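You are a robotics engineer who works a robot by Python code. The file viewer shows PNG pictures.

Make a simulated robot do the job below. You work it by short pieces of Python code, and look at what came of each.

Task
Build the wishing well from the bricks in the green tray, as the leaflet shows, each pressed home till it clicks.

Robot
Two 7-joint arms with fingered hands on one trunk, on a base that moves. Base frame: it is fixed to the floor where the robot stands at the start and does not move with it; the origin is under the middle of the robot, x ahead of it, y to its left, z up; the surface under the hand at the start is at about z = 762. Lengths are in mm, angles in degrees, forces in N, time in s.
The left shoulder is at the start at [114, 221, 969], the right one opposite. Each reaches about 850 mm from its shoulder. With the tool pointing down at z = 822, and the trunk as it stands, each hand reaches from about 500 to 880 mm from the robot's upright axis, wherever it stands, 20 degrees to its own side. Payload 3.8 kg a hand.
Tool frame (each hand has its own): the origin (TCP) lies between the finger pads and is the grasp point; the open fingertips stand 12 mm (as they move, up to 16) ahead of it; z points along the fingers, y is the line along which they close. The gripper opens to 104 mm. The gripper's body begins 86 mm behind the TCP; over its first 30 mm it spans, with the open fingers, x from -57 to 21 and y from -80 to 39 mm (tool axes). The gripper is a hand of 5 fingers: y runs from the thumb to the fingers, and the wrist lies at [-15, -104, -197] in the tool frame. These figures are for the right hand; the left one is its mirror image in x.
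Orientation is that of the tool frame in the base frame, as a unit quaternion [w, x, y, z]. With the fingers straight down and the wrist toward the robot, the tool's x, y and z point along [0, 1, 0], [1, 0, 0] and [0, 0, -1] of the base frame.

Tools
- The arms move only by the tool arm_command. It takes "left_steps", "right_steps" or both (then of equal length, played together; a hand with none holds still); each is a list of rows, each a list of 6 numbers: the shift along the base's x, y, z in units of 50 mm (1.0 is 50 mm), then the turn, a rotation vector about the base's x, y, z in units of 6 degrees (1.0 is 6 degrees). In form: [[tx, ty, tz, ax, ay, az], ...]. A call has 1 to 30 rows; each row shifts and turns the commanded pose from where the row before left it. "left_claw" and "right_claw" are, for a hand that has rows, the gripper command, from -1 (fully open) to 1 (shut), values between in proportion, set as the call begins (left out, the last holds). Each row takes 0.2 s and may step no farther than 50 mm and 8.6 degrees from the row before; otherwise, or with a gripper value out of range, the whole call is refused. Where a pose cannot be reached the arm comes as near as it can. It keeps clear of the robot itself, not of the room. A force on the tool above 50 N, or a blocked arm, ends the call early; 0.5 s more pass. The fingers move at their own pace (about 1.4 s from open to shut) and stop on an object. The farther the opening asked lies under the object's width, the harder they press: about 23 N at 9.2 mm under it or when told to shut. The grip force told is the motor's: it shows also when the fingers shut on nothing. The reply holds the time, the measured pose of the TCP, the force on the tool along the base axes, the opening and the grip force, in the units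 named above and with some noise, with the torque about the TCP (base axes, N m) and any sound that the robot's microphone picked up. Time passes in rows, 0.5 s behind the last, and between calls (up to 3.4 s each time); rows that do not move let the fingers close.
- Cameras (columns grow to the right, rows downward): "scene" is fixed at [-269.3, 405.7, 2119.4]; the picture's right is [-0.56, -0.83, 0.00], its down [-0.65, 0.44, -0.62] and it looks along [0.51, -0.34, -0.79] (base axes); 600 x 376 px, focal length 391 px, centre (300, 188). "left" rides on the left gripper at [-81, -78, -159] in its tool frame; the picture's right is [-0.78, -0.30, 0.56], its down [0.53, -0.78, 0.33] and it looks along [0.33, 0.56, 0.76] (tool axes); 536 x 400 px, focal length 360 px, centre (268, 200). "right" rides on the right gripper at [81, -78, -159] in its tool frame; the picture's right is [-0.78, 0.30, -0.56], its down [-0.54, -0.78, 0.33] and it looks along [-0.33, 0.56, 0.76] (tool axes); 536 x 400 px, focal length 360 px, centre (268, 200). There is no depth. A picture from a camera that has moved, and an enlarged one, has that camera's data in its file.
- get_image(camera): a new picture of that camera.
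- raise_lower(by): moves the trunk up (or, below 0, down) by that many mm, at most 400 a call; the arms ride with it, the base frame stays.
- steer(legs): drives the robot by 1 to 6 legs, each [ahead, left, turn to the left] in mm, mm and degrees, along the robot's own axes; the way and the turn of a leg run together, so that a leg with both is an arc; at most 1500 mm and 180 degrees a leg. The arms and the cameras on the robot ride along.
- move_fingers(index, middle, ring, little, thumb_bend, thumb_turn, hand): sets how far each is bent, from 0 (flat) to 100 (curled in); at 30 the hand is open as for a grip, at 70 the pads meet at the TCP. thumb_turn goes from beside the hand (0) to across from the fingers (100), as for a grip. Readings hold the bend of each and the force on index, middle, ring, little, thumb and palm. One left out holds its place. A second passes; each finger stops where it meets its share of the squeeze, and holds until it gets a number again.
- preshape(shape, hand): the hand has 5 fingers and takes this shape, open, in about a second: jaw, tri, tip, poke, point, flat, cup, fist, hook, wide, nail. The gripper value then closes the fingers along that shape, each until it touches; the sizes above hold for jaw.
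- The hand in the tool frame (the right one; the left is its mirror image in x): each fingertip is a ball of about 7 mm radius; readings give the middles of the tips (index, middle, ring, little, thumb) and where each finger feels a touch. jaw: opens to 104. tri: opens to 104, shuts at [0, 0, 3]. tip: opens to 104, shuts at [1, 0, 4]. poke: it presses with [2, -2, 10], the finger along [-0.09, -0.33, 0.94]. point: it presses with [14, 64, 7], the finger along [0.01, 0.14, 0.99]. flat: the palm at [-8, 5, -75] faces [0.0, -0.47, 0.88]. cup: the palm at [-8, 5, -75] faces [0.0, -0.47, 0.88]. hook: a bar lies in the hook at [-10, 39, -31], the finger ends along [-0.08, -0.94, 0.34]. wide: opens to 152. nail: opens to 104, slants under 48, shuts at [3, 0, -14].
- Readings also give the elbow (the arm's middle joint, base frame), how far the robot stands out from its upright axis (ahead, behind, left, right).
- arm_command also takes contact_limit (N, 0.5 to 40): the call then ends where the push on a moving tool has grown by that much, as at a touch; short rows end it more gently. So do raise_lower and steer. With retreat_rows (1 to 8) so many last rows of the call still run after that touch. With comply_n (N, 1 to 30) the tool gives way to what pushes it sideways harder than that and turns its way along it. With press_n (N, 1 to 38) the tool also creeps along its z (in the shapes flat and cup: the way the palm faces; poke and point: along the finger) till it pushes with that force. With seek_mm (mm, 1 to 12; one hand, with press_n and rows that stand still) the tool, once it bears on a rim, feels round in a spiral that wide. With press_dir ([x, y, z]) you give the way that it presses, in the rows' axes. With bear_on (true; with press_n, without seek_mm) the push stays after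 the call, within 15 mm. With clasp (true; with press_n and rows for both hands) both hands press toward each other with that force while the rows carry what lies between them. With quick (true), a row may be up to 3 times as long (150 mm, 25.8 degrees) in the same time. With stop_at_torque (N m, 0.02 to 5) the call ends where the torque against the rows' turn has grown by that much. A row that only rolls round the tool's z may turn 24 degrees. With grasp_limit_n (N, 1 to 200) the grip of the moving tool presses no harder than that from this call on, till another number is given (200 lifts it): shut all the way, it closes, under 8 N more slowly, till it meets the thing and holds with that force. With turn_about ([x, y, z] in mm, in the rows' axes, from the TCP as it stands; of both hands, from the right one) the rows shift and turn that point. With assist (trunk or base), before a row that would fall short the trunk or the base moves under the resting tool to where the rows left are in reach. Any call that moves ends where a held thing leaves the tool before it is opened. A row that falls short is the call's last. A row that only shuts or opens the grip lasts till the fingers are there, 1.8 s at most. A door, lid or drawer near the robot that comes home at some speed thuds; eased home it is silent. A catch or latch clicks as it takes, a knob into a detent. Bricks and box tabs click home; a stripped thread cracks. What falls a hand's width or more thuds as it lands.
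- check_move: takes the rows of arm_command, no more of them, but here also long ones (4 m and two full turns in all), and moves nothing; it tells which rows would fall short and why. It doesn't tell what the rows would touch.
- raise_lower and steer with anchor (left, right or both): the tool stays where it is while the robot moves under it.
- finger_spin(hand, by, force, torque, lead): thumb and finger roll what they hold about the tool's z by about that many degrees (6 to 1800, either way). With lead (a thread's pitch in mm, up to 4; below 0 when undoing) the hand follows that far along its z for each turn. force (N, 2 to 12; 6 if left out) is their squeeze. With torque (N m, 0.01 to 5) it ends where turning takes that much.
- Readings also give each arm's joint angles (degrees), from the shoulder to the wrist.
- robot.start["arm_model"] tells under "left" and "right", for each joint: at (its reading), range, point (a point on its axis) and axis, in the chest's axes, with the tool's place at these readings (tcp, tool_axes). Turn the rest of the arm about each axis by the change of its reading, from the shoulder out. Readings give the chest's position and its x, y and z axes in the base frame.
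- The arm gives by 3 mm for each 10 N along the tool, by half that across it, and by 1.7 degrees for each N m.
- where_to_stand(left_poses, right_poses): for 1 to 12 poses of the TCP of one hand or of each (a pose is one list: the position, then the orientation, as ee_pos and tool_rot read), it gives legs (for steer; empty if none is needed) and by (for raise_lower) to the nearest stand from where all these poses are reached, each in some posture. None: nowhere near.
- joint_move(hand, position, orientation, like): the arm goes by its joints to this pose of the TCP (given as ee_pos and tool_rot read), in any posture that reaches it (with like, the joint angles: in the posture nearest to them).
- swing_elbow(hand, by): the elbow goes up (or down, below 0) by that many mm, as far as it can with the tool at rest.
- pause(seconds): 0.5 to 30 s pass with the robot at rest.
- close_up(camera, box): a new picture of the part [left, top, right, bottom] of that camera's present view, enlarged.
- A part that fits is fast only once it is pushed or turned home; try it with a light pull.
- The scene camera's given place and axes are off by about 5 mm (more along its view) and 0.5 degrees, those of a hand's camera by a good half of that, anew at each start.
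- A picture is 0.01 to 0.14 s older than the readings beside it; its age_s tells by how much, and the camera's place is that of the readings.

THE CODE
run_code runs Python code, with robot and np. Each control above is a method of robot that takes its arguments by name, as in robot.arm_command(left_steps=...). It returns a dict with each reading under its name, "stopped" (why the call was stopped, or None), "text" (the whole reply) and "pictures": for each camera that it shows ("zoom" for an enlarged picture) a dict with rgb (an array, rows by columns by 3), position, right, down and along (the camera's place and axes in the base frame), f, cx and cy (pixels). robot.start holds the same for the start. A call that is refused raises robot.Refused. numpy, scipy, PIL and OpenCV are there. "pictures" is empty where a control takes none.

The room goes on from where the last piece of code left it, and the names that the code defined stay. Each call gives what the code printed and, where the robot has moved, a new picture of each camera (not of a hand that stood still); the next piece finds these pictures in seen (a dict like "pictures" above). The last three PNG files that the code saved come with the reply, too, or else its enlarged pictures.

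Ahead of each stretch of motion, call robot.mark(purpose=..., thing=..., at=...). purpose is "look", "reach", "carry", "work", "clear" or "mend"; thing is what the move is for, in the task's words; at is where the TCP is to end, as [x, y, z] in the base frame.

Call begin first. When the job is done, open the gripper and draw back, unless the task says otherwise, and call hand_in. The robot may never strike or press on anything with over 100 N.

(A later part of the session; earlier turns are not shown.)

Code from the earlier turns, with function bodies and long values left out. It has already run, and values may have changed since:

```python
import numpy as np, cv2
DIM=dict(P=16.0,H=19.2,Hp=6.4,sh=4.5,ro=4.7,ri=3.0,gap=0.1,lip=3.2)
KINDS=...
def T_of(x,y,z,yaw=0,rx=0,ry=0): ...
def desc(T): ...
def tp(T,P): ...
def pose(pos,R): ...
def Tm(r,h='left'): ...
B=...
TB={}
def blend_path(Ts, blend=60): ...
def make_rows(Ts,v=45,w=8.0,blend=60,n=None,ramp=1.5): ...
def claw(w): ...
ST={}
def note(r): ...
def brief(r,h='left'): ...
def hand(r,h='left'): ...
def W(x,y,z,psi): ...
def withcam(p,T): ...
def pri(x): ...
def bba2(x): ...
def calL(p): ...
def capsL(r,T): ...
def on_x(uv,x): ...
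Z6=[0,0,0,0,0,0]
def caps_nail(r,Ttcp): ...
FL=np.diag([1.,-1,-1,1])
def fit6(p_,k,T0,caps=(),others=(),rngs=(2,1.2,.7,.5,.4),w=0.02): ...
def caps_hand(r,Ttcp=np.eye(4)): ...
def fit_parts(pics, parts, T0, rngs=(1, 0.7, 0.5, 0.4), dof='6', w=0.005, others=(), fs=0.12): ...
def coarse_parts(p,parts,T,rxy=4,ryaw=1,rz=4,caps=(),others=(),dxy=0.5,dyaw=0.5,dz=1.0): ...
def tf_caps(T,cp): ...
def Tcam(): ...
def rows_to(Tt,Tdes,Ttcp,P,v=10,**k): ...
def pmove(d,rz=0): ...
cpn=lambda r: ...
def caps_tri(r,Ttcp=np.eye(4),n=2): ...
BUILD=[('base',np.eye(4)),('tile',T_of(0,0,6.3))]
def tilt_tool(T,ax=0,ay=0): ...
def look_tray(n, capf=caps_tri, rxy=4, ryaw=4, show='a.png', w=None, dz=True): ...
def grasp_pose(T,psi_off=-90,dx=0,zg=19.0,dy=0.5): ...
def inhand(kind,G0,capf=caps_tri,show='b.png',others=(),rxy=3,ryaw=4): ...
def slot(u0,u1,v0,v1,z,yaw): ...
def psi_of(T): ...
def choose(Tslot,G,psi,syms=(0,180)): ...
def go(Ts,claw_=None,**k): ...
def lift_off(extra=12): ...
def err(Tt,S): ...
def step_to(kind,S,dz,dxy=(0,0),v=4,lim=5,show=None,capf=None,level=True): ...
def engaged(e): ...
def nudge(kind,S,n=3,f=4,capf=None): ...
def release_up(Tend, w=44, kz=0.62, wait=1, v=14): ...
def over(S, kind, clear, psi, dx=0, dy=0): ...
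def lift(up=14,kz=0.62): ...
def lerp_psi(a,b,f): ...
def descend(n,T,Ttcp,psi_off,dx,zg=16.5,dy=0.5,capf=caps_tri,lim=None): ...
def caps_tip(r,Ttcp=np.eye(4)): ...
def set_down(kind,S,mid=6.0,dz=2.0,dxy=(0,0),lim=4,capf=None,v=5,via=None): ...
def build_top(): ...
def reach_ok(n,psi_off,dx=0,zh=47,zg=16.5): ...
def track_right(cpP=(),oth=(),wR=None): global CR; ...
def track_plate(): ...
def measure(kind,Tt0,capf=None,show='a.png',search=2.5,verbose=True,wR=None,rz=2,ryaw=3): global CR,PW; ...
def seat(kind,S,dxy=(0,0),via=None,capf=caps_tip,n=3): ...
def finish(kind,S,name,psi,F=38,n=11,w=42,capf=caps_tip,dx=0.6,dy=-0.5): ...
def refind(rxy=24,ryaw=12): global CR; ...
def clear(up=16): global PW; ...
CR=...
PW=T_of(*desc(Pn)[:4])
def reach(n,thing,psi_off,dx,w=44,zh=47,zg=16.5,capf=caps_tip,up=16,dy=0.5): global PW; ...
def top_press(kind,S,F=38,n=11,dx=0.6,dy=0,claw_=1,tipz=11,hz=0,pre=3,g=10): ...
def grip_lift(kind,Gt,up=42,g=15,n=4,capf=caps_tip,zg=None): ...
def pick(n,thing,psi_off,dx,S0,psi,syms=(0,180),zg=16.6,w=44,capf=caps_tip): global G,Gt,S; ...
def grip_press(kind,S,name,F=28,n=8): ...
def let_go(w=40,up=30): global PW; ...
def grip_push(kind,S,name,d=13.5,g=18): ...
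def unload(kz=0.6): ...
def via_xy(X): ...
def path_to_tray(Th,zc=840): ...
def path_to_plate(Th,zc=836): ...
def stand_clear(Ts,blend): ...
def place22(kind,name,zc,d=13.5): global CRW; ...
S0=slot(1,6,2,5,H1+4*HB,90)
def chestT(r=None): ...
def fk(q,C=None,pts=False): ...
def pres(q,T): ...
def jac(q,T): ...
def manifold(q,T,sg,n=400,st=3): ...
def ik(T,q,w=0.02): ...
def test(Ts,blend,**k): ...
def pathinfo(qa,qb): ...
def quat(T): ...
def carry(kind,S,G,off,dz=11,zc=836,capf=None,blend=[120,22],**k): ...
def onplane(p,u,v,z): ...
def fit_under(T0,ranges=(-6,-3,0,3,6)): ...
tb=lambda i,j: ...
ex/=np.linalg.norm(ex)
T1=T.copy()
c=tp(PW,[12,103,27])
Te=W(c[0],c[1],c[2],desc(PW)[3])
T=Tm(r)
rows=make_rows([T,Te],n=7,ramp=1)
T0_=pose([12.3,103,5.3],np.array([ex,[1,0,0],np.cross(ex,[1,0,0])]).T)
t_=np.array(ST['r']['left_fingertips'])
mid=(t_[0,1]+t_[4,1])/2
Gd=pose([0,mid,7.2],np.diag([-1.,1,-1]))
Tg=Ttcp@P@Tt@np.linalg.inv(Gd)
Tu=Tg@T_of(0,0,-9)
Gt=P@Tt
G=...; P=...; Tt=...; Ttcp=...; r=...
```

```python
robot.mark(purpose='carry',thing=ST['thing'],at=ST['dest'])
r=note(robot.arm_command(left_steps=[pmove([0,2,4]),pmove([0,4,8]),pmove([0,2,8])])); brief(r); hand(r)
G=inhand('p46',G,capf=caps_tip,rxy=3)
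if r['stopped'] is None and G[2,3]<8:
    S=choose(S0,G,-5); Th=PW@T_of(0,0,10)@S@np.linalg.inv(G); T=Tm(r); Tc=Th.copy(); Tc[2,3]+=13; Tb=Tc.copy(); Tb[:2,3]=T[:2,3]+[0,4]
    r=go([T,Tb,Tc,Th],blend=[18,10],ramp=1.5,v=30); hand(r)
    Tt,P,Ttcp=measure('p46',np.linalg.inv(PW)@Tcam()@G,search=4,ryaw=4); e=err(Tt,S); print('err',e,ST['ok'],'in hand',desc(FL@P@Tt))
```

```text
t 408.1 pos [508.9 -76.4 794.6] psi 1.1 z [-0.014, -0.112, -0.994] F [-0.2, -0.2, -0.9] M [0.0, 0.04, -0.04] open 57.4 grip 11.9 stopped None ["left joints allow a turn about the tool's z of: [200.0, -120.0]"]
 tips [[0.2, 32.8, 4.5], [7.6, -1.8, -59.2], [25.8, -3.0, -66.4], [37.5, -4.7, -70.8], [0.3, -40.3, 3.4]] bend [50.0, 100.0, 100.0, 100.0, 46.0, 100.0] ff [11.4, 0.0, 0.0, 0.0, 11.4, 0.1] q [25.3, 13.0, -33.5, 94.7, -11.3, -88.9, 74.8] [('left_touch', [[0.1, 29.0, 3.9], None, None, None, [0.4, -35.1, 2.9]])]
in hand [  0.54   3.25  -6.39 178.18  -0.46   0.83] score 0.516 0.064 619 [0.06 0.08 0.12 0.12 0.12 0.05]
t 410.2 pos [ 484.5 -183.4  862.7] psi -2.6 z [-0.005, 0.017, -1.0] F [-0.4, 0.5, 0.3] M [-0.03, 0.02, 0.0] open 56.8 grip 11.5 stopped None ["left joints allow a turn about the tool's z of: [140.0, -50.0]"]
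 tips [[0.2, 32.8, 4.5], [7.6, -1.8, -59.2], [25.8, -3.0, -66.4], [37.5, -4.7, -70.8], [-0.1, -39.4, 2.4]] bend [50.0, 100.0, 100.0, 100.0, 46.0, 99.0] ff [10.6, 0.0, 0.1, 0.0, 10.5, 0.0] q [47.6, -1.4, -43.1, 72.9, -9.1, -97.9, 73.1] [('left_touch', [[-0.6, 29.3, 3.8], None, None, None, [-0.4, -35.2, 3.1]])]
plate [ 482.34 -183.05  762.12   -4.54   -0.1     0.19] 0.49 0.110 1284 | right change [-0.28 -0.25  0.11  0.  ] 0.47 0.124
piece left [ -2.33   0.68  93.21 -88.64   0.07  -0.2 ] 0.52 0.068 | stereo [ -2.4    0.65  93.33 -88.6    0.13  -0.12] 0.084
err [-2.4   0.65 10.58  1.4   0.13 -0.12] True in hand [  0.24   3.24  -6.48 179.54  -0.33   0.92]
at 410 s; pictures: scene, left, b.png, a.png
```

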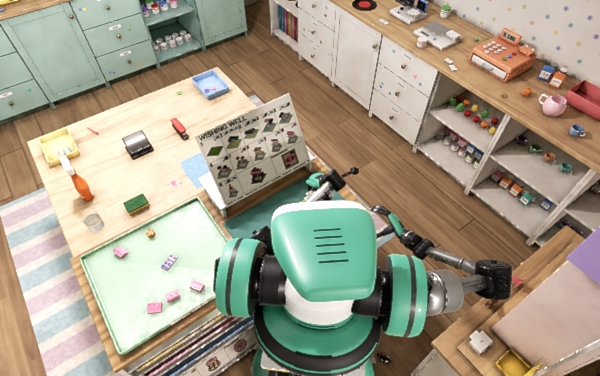

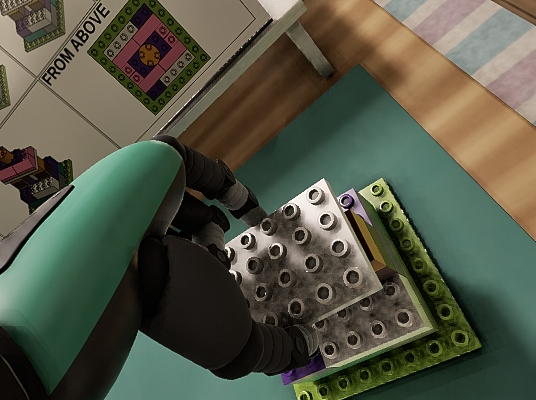

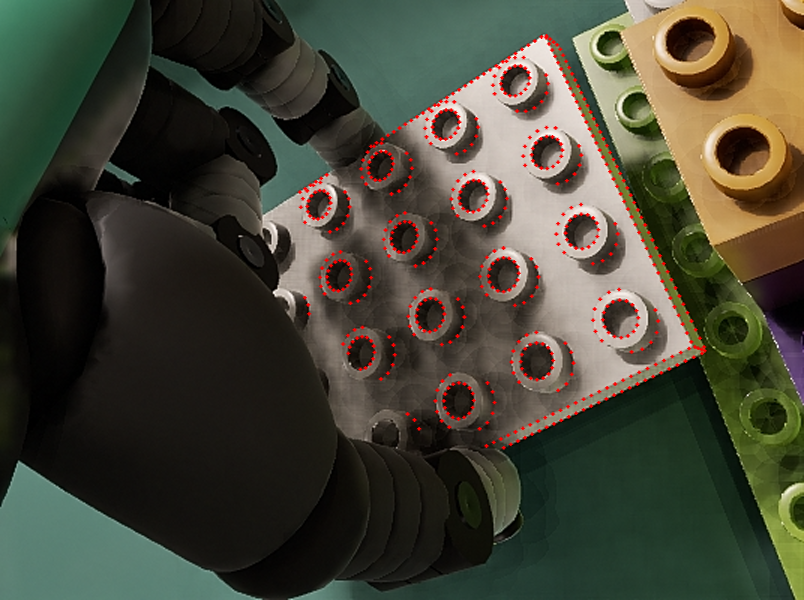

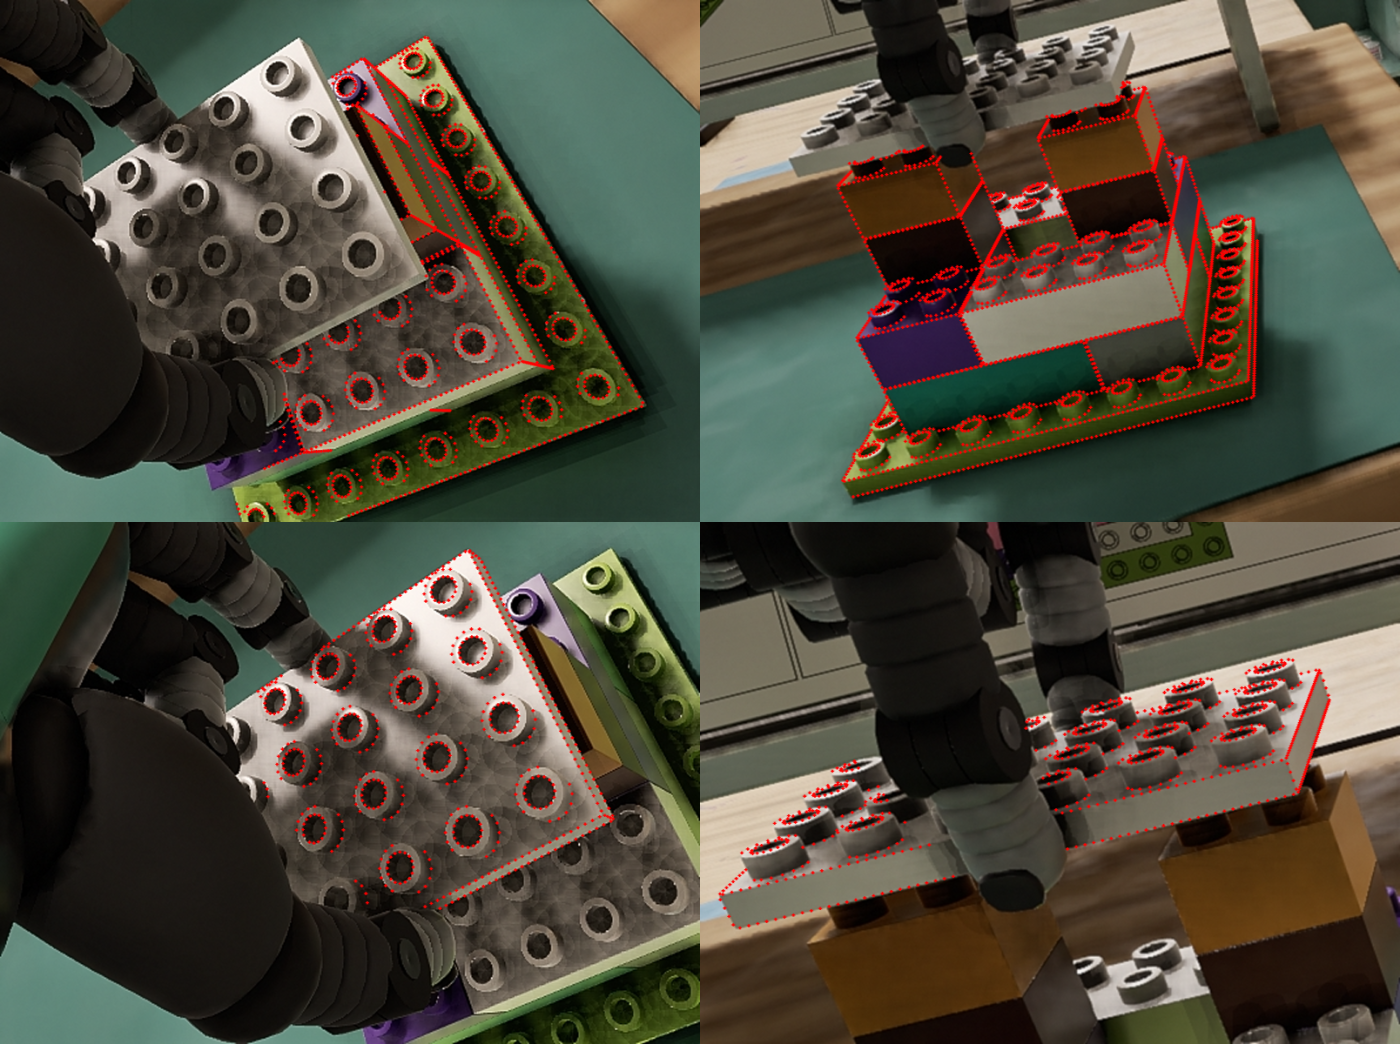

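```python
CRW=PW@CR
e=set_down('p46',S,dz=2.5,lim=3); hand(ST['r']); print('in hand',desc(FL@ST['P']@ST['Tt']))
```

```text
t 411.3 pos [ 486.6 -184.4  855. ] psi -4.1 z [-0.008, 0.009, -1.0] F [-0.8, -1.1, 1.1] M [0.01, 0.01, 0.01] open 56.8 grip 11.7 stopped None ["left joints allow a turn about the tool's z of: [140.0, -50.0]"]
plate [ 483.28 -183.39  760.92   -4.41   -0.02    0.13] 0.49 0.107 1211 | right change [ 0.58  0.56 -0.13  0.02] 0.47 0.123
piece left [ -0.09  -0.1   86.53 -90.08  -0.14   0.19] 0.53 0.067 | stereo [ -0.13  -0.1   86.61 -90.04  -0.01   0.22] 0.085
err [-0.13 -0.1   3.86 -0.04 -0.01  0.22] True
 tips [[0.2, 32.8, 4.5], [7.6, -1.8, -59.2], [25.8, -3.0, -66.4], [37.5, -4.7, -70.8], [-0.1, -39.4, 2.4]] bend [50.0, 100.0, 100.0, 100.0, 46.0, 99.0] ff [10.8, 0.0, 0.0, 0.1, 10.8, 0.1] q [47.0, -0.8, -42.9, 72.7, -8.5, -95.7, 72.2] [('left_touch', [[-0.1, 27.6, 3.7], None, None, None, [-0.9, -35.4, 3.5]])]
in hand [  0.12   3.44  -6.06 179.66  -0.22   0.56]
at 411 s; pictures: scene, left, a.png
```

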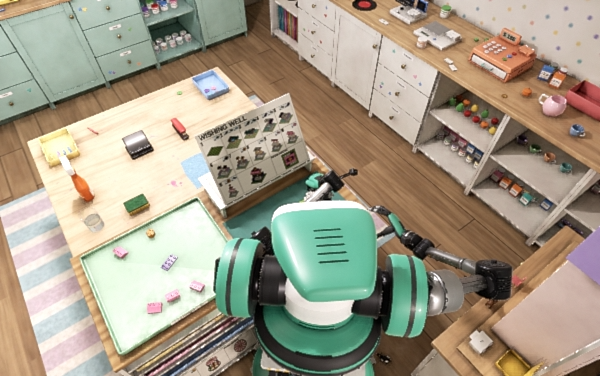

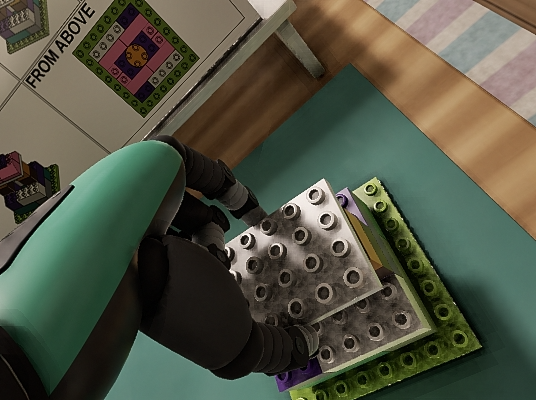

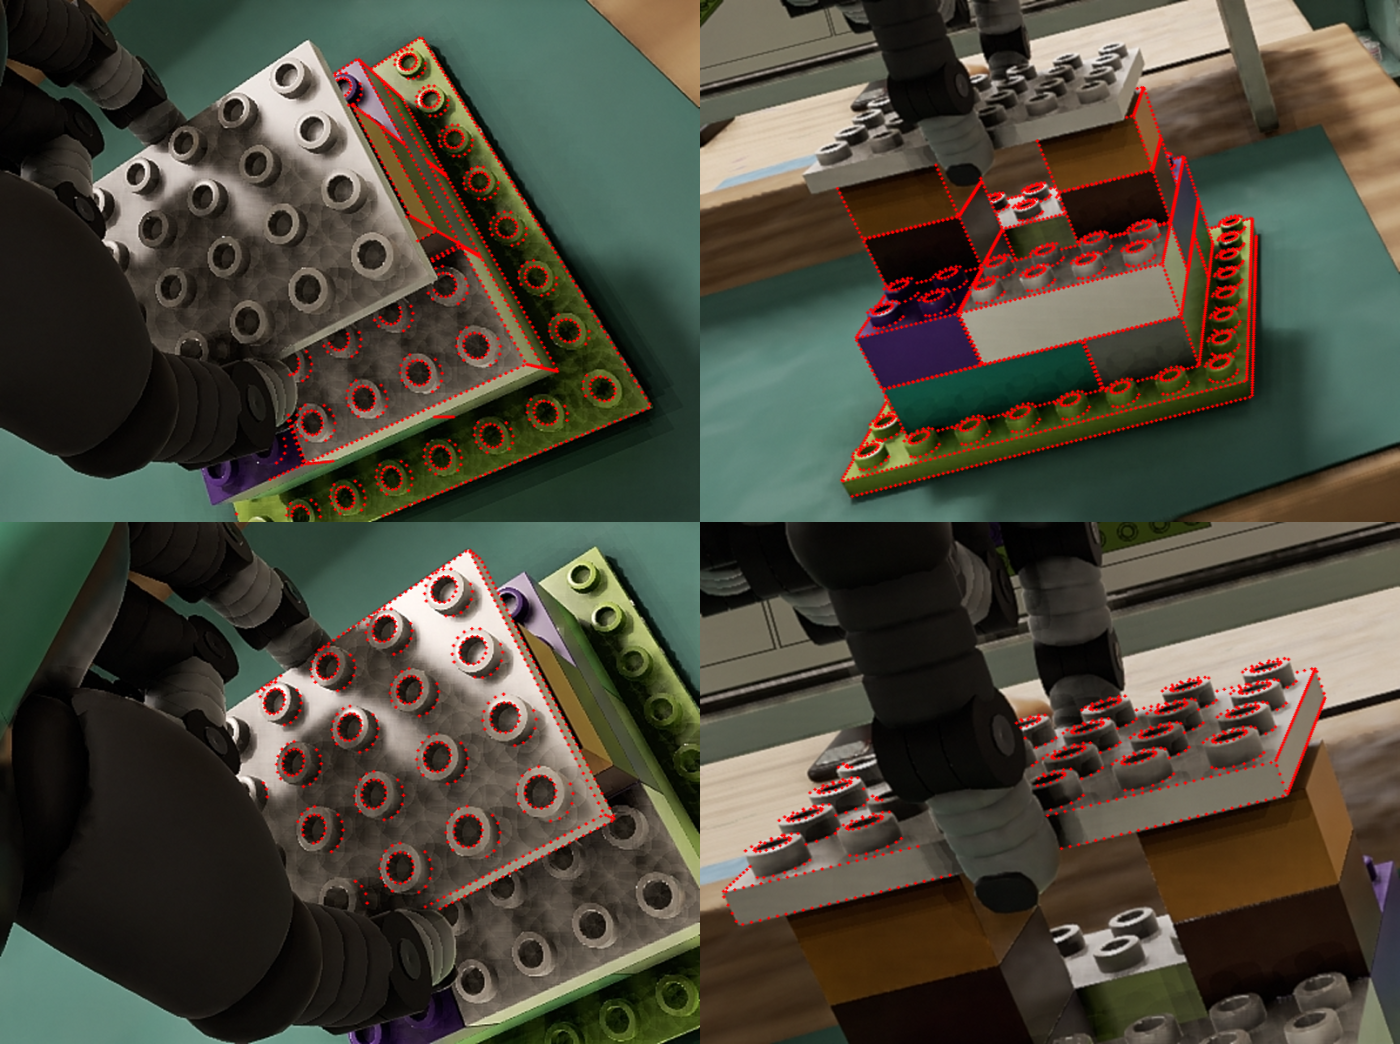

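```python
robot.mark(purpose='work',thing=ST['thing'],at=ST['dest'])
r=note(robot.arm_command(left_steps=[pmove([0.1,0.1,-1.5])])); brief(r)
Tt,P,Ttcp=measure('p46',ST['Tt']); e=err(Tt,S); print('err',e)
if np.hypot(e[0],e[1])<0.4 and e[2]<3.85:
    r=release_up(over(S,'p46',12,desc(PW)[3],dx=0.6),wait=1,w=74,v=10)
    Tt,P,Ttcp=measure('p46',ST['Tt']); e=err(Tt,S); print('err after release',e)
```

```text
t 411.7 pos [ 487.5 -183.   854.8] psi -4.2 z [-0.01, 0.007, -1.0] F [-1.4, -0.7, 3.3] M [0.01, 0.03, 0.01] open 56.8 grip 12.1 stopped None ["left joints allow a turn about the tool's z of: [140.0, -50.0]"]
plate [ 483.36 -183.22  761.01   -4.43   -0.02    0.18] 0.51 0.109 1209 | right change [ 0.26 -0.02 -0.11 -0.03] 0.49 0.122
piece left [ -0.09  -0.08  86.23 -90.07  -0.12   0.18] 0.52 0.066 | stereo [ -0.16  -0.11  86.36 -90.02  -0.06   0.27] 0.084
err [-0.16 -0.11  3.61 -0.02 -0.06  0.27]
t 413.4 pos [ 480.7 -184.7  874.6] psi -4.1 z [0.0, 0.006, -1.0] F [0.0, -0.6, 0.1] M [-0.03, -0.02, 0.0] open 74.2 grip 0.1 stopped None ["left joints allow a turn about the tool's z of: [150.0, -50.0]"]
plate [ 482.78 -182.57  760.76   -4.49   -0.05    0.21] 0.48 0.110 1298 | right change [-0.25  0.06  0.1   0.03] 0.48 0.123
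piece left [ -0.06  -0.1   86.24 -90.1   -0.07   0.14] 0.52 0.069 | stereo [ -0.13  -0.14  86.37 -90.07  -0.05   0.24] 0.085
err after release [-0.13 -0.14  3.62 -0.07 -0.05  0.24]
at 413 s; pictures: scene, left, a.png
```

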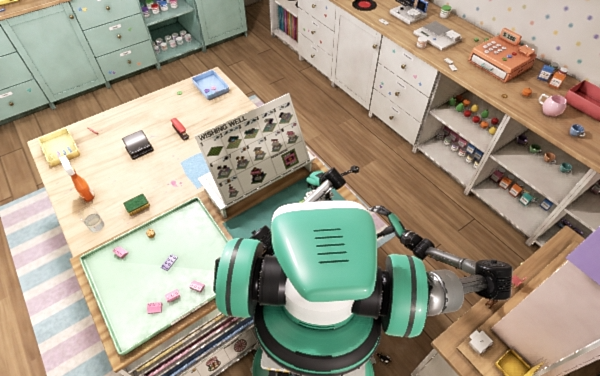

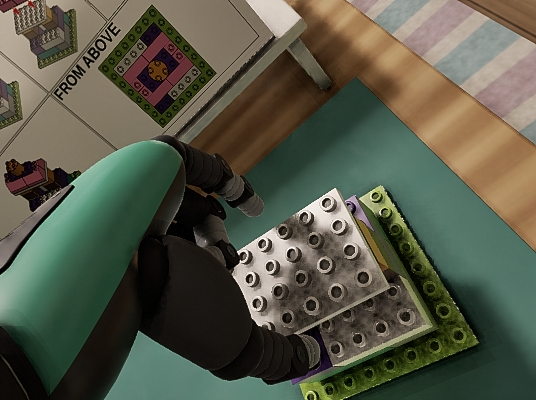

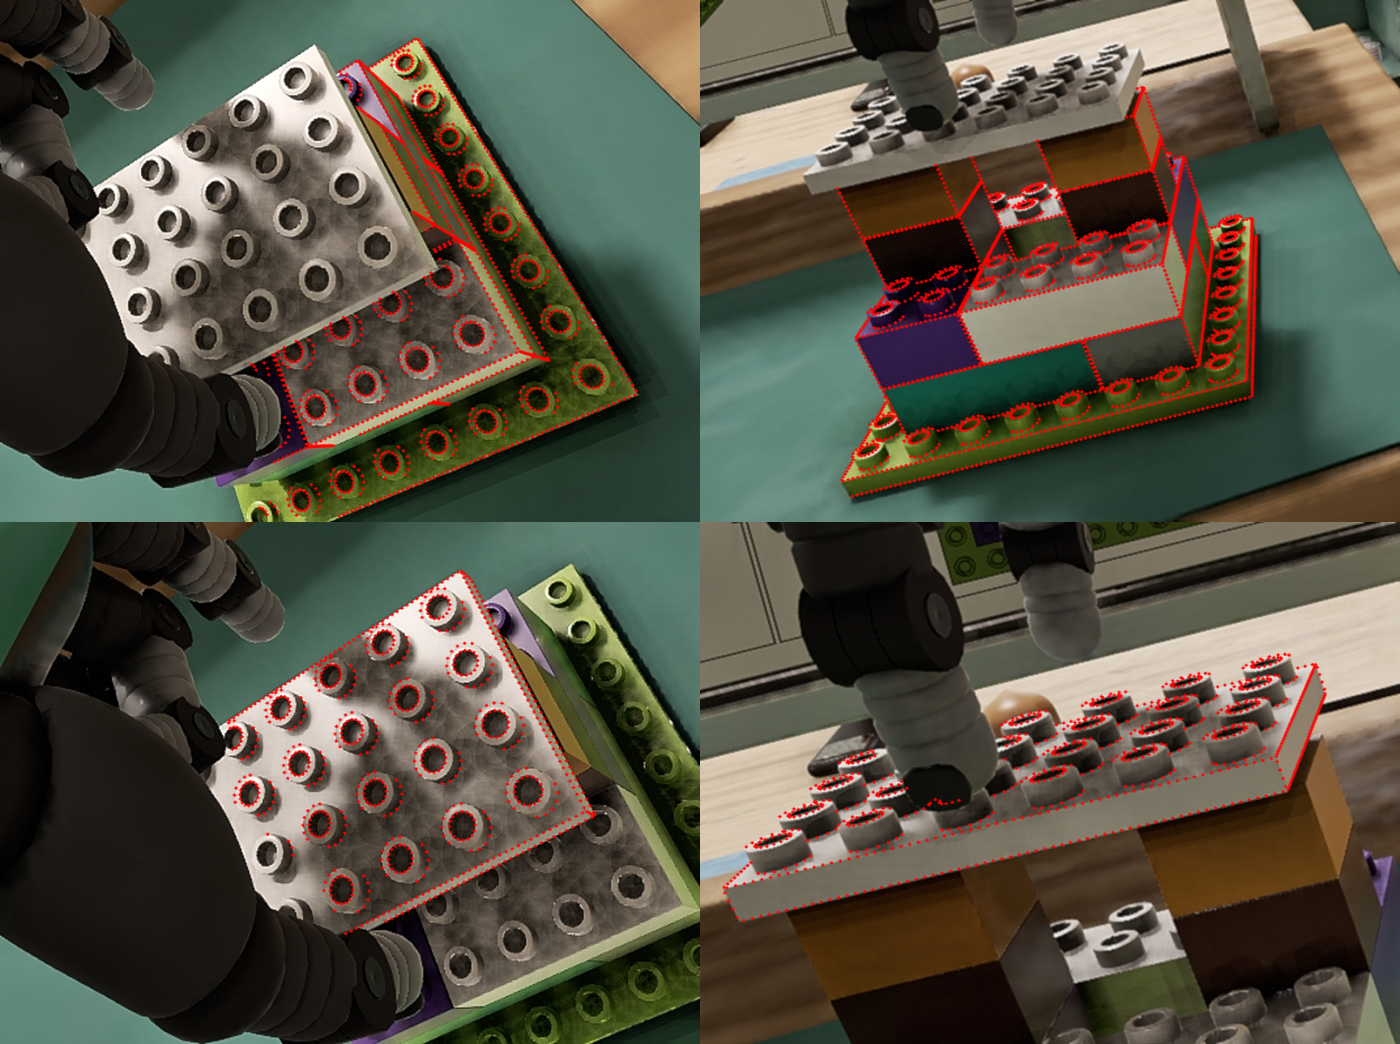

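```python
def top_press(kind,S,F=38,n=12,dx=0.6,dy=-0.5,tipz=11,at=(0,0),hz=0,g=10,pre=2):
    Tt,P,Ttcp=ST['Tt'],ST['P'],ST['Ttcp']; Pw=Ttcp@P
    c=tp(Pw@Tt,[at[0],at[1],DIM[KINDS[kind][2]]+4.2+hz]); T1=Ttcp.copy(); T1[:3,3]=c+[0,0,tipz+1.5]+Ttcp[:3,:3]@np.array([-dx,-dy,0]); T0=T1.copy(); T0[2,3]=max(Ttcp[2,3],T1[2,3]+5)
    r=note(robot.arm_command(left_steps=make_rows([Ttcp,T0],n=pre,v=10,ramp=1)+[Z6],left_claw=1,grasp_limit_n=g)); brief(r)
    for i in range(3):
        if r['left_opening']>4: r=note(robot.arm_command(left_steps=[Z6]*2)); brief(r)
    rows=make_rows([T0,T1],v=7,ramp=1)
    r=note(robot.arm_command(left_steps=rows+[Z6]*n,press_n=F,press_dir=[0,0,-1])); brief(r); hand(r)
    return r
r=top_press('p46',S)
Tt,P,Ttcp=measure('p46',T_of(0,0,0.5)@S); e=err(Tt,S); print('err',e)
```

```text
t 416.9 pos [ 483.9 -184.2  875.3] psi -4.1 z [-0.001, 0.007, -1.0] F [0.8, 0.6, -1.3] M [0.01, -0.03, 0.03] open 0.2 grip 9.8 stopped None ["left joints allow a turn about the tool's z of: [140.0, -50.0]"]
t 420.0 pos [ 481.8 -187.4  866.7] psi -4.3 z [0.005, -0.009, -1.0] F [-2.95, 1.33, 32.87] M [0.23, 0.3, 0.03] open 0.2 grip 9.8 stopped None ["left joints allow a turn about the tool's z of: [140.0, -50.0]", 'heard: click']
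 tips [[-2.1, 0.8, 3.1], [7.6, -1.9, -50.5], [25.0, -5.9, -59.2], [36.2, -8.3, -65.1], [3.7, -7.7, 3.2]] bend [70.0, 95.0, 97.0, 98.0, 70.0, 100.0] ff [13.2, 0.1, 0.0, 0.0, 36.0, 0.0] q [47.2, -1.5, -42.5, 73.5, -9.5, -95.9, 72.1] [('left_touch', [[-1.7, 2.2, 7.3], None, None, None, [7.9, -9.7, 8.6]])]
plate [ 482.44 -182.81  761.78   -4.54   -0.09    0.18] 0.50 0.108 1402 | right change [ 2.65 -1.25 -2.4   0.03] 0.47 0.123
piece left [ -0.07  -0.11  82.69 -90.08  -0.14  -0.18] 0.50 0.065 | stereo [ -0.12  -0.11  82.81 -90.05  -0.01  -0.09] 0.086
err [-0.12 -0.11  0.06 -0.05 -0.01 -0.09]
at 420 s; pictures: scene, left, a.png
```

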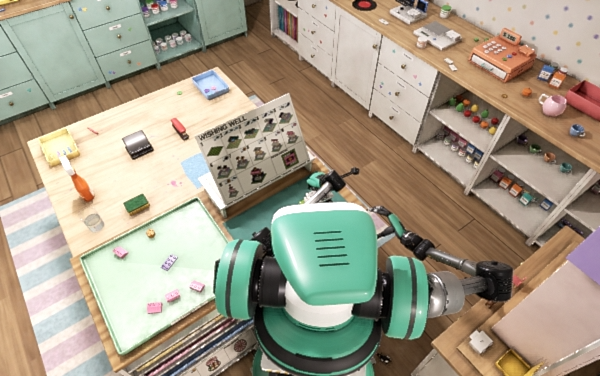

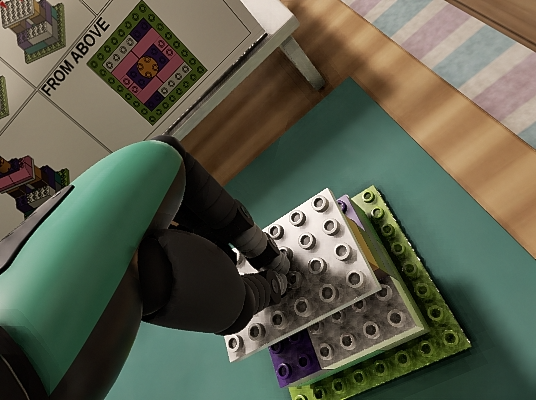

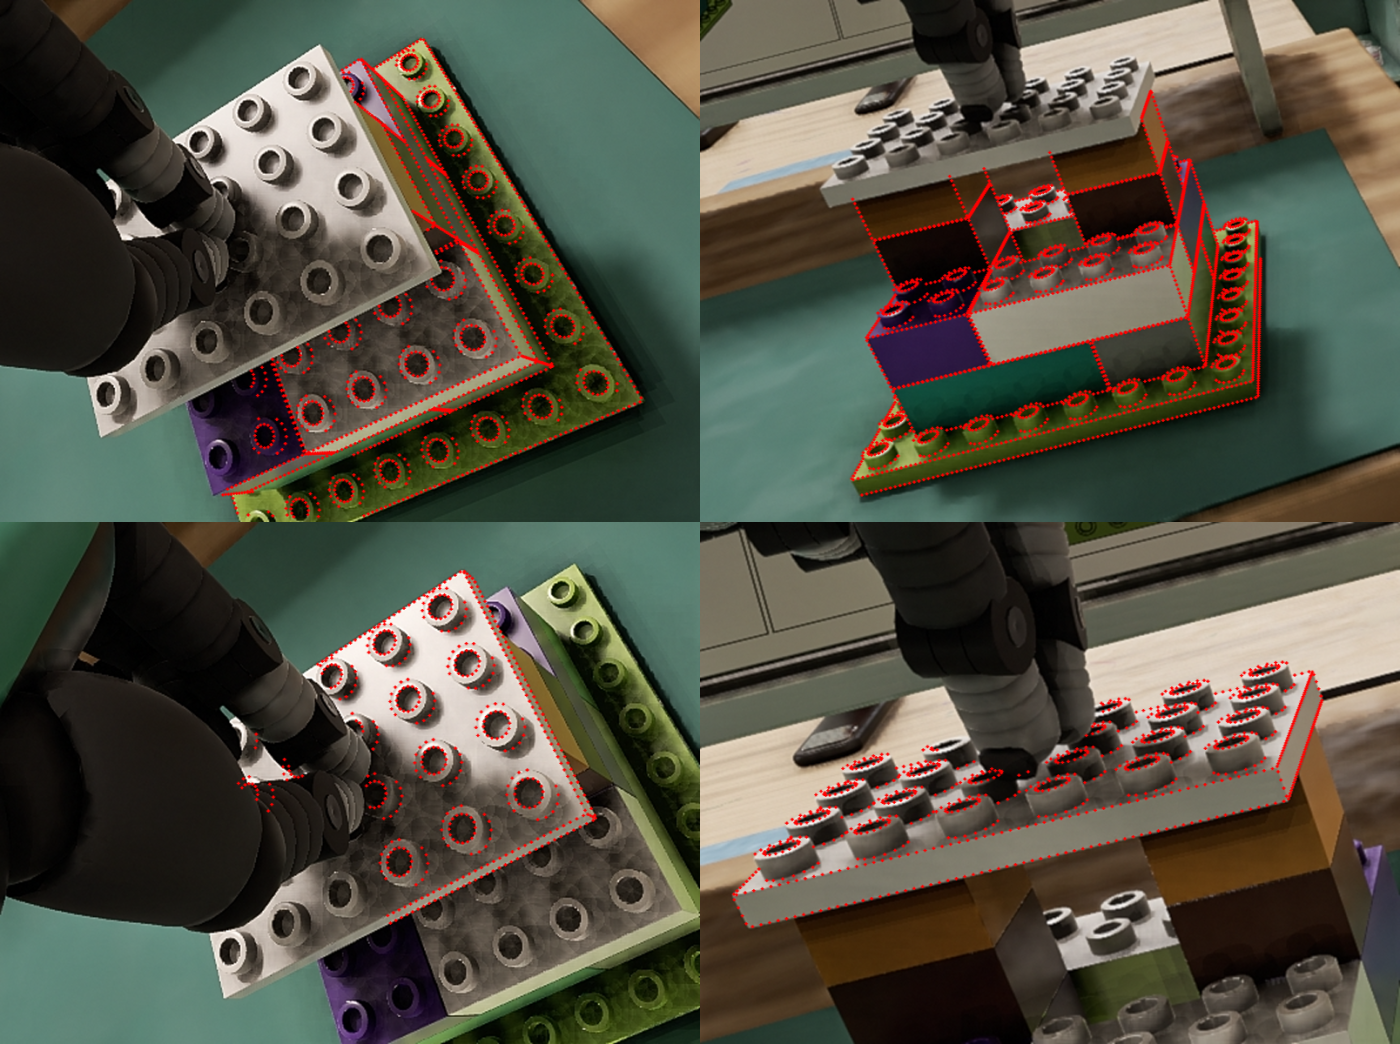

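```python
BUILD.append(('p46',S.copy())); del TB['p46']
print(clear())
def predict(Ts,blend,q=None):
    q=np.array(ST['r']['left_joint angles']) if q is None else q; D,_=blend_path(Ts,blend); worst=0; q2=[]
    for T_ in D[::3]+[D[-1]]:
        q,e_=ik(T_,q); worst=max(worst,e_); q2.append(q[1])
    return q,worst,max(q2)
for n,o in(('s3',0),('s2',0),('s1',180),('s4',180)):
    reach_ok(n,o,dx=4 if o==0 else -4,zg=17)
    Th=grasp_pose(TB[n],o,4,47); q,w_,m_=predict(path_to_tray(Th,886),[20,120,25]); print('    ',q.round(0),round(w_,1),round(m_))
```

```text
t 420.9 pos [ 480.3 -183.5  885.7] psi -4.3 z [0.007, 0.001, -1.0] F [0.1, -0.4, -0.1] M [-0.02, 0.02, 0.02] open 0.2 grip 9.8 stopped None ["left joints allow a turn about the tool's z of: [150.0, -50.0]"]
 tips [[-5.8, 1.1, 3.9], [7.9, -3.2, -54.3], [24.7, -5.7, -62.2], [35.7, -6.9, -66.6], [2.4, -5.6, 2.1]] bend [71.0, 98.0, 99.0, 100.0, 70.0, 100.0] ff [0.0, 0.1, 0.0, 0.0, 0.1, 0.0] q [47.7, -1.3, -41.9, 76.9, -9.5, -99.8, 70.4] []
plate now [ 483.64 -182.91  760.78   -4.51    0.11    0.04] 0.451
True
s3 psi 62 19 left hand would fall short: row 13 (row 13: joint 4 at its end (1 is at the shoulder); short by 45.0 mm and 4.0 degrees; another posture of the arm reaches the last pose; with assist the robot looks for a place from which the rows are in reach)
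     [-44.   5.  54. 130.   6. -82.  68.] 2.5 21
s2 psi -95 18 every row is in reach
     [-59.  34.  59. 101. 103. -82. -97.] 0.0 55
s1 psi 35 16 left hand would fall short: row 11, 12, 13, 14 (row 11: joint 4 at its end (1 is at the shoulder); short by 22.0 mm and 1.0 degrees; another posture of the arm reaches the last pose; with assist the robot looks for a place from which the rows are in reach)
     [-47.   4.  31. 144.  -6. -79.  63.] 11.4 37
s4 psi 24 21 every row is in reach
     [-20.  51.  43.  72.  36. -55.  30.] 0.0 51
at 421 s; pictures: scene, left, a.png
```

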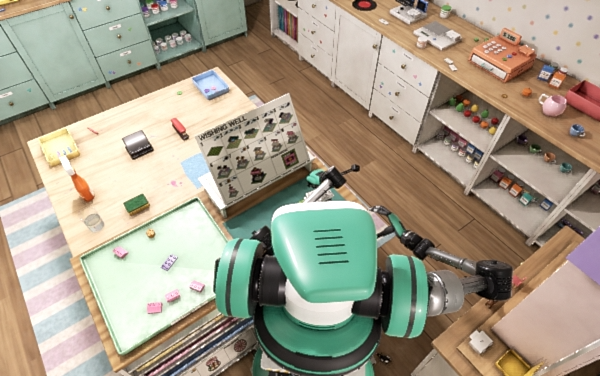

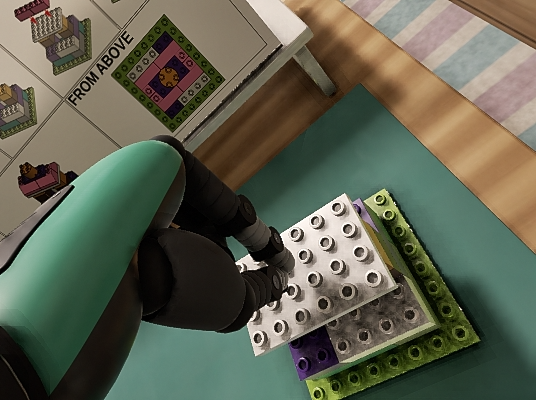

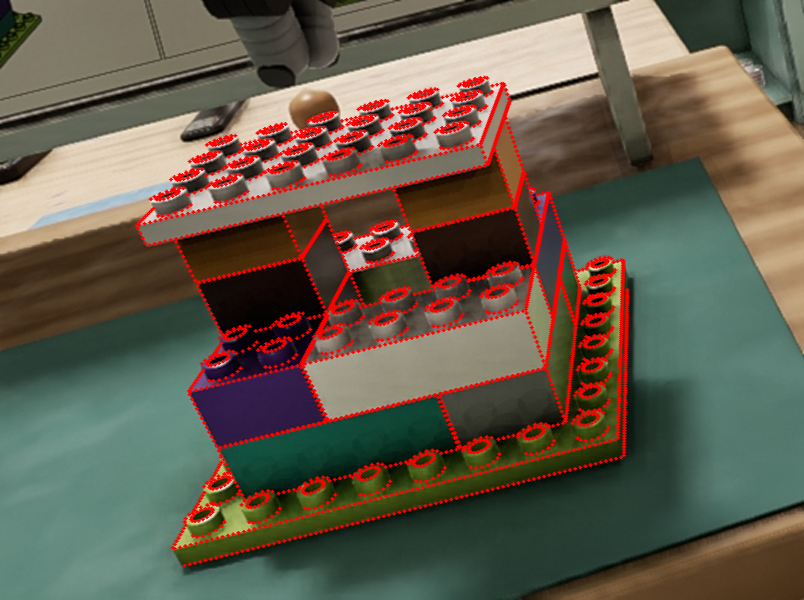

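```python
import inspect
print(KINDS); print(DIM); print({k:(B[k][0],desc(v)) for k,v in TB.items()}); print([(k,desc(A)[:4]) for k,A in BUILD]); print(desc(PW)); print({k:v for k,v in ST.items() if k not in('r',)})
print(ST['r']['text'])
import os; print(os.listdir('.'))
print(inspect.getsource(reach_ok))
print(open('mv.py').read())
```

```text
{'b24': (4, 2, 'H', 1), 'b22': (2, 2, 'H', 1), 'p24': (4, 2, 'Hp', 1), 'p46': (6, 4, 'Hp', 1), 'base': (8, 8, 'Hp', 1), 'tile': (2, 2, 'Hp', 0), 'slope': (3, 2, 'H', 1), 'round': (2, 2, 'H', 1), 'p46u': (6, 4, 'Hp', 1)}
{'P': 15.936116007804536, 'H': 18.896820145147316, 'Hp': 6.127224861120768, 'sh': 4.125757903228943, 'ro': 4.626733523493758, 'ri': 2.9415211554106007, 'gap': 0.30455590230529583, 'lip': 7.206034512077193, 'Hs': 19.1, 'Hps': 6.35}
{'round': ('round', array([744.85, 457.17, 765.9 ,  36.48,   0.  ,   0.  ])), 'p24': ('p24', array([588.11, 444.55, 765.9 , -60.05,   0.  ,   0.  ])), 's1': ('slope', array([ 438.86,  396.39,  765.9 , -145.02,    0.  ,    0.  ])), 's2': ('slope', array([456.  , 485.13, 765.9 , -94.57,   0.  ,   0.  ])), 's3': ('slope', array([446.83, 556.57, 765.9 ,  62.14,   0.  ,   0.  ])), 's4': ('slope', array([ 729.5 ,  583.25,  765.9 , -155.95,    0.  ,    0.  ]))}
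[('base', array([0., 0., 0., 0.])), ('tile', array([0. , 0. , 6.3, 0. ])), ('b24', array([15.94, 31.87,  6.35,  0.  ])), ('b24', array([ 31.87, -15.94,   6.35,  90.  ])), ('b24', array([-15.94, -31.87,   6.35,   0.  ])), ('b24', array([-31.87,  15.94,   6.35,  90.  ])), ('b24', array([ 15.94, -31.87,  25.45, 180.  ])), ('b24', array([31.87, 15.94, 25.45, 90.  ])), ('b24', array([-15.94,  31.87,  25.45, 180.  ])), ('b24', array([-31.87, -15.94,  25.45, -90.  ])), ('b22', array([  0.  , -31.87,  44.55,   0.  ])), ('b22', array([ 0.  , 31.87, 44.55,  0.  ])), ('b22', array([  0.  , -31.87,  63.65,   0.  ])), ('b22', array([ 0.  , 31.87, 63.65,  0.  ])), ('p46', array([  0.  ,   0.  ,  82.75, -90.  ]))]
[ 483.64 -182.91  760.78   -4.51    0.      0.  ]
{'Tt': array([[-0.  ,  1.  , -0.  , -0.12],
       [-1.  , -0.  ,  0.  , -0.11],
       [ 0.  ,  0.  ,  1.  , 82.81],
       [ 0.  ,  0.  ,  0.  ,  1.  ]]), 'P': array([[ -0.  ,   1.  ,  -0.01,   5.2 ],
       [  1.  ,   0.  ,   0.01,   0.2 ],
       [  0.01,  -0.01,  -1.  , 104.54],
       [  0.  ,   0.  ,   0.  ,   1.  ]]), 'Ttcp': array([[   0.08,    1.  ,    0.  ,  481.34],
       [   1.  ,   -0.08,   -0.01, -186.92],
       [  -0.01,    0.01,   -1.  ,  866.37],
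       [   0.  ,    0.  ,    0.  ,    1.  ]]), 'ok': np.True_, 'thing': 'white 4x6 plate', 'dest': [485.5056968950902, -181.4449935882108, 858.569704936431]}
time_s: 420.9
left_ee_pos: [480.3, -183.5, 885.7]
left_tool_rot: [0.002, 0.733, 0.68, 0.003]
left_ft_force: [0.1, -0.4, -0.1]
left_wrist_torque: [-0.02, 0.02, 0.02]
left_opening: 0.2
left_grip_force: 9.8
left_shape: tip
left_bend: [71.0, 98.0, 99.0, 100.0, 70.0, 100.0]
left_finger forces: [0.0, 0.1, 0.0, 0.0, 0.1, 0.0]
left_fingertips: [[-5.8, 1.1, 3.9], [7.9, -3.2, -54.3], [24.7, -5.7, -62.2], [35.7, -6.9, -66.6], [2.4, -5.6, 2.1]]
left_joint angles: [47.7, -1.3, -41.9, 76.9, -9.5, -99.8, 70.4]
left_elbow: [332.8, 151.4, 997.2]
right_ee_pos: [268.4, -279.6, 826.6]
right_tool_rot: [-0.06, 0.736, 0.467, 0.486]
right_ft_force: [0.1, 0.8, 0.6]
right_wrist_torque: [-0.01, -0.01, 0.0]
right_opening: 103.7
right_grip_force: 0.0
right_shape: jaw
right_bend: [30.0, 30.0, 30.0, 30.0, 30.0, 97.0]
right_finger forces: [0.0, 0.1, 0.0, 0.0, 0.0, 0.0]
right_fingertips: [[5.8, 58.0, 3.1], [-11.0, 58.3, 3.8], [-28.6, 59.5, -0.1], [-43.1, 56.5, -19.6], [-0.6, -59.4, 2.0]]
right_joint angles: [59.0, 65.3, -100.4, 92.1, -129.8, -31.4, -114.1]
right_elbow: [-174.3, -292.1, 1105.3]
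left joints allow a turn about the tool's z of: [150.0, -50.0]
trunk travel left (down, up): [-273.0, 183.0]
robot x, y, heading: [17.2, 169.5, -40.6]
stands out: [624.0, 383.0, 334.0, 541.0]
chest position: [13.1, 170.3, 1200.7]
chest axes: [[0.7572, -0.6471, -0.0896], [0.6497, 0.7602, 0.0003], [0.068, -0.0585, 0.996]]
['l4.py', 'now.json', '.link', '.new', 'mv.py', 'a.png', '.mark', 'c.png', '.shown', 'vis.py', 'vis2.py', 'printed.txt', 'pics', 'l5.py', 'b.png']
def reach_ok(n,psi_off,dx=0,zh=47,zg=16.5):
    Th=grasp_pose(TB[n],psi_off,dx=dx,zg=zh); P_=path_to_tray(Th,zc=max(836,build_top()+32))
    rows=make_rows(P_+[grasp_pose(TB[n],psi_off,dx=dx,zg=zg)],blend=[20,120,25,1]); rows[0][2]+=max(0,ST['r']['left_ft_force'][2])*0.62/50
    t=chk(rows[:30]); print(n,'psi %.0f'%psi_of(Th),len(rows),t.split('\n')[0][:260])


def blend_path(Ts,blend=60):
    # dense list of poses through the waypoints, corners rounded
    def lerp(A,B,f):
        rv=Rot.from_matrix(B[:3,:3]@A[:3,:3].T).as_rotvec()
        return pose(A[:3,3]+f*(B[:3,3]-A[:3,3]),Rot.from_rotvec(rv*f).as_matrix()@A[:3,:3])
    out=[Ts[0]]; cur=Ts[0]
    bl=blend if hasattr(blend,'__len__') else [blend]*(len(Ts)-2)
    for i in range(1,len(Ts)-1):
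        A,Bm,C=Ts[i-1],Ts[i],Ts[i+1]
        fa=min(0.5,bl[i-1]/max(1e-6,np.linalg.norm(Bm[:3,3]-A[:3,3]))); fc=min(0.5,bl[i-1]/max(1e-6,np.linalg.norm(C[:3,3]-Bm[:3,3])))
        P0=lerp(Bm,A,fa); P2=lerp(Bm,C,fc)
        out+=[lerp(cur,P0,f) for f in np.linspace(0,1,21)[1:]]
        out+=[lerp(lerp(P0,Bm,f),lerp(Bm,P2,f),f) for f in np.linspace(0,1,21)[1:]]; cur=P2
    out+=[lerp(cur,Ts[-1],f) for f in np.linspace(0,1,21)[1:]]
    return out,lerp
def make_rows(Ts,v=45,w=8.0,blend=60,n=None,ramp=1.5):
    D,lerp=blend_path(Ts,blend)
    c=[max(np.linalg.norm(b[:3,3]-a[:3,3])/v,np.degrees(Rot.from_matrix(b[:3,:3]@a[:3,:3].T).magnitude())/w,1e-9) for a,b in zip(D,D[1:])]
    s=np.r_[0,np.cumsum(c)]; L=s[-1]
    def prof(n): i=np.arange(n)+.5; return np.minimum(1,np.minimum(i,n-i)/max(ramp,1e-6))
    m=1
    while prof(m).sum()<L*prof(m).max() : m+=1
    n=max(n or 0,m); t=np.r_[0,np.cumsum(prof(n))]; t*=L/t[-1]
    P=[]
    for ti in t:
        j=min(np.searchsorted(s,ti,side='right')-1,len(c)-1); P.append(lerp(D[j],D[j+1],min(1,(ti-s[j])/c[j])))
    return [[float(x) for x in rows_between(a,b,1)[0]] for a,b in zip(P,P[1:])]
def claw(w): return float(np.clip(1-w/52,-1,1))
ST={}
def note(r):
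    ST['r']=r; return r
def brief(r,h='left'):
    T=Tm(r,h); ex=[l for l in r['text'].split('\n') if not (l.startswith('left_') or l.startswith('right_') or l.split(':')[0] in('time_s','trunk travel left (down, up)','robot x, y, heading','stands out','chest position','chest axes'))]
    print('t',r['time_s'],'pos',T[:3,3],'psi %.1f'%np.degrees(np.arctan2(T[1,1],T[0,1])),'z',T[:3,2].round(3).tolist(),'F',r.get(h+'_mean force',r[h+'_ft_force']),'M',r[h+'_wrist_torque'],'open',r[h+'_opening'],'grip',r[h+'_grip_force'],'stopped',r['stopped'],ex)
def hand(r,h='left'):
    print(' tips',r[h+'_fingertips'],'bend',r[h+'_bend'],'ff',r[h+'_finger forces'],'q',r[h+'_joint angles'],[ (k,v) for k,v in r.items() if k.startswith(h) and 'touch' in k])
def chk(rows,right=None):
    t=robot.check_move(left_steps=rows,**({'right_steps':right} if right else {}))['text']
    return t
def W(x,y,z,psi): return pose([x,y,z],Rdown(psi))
at 421 s; pictures: none, as the robot has not moved
```

```python
from PIL import Image
ps={c:robot.get_image(camera=c)['pictures'][c] for c in('scene','left','right')}
for c,n in zip(ps,'abc'):
    im=Image.fromarray(ps[c]['rgb']); im.resize((im.width*2,im.height*2),Image.LANCZOS).save(n+'.png')
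```

```text
at 421 s; pictures: a.png, b.png, c.png
```

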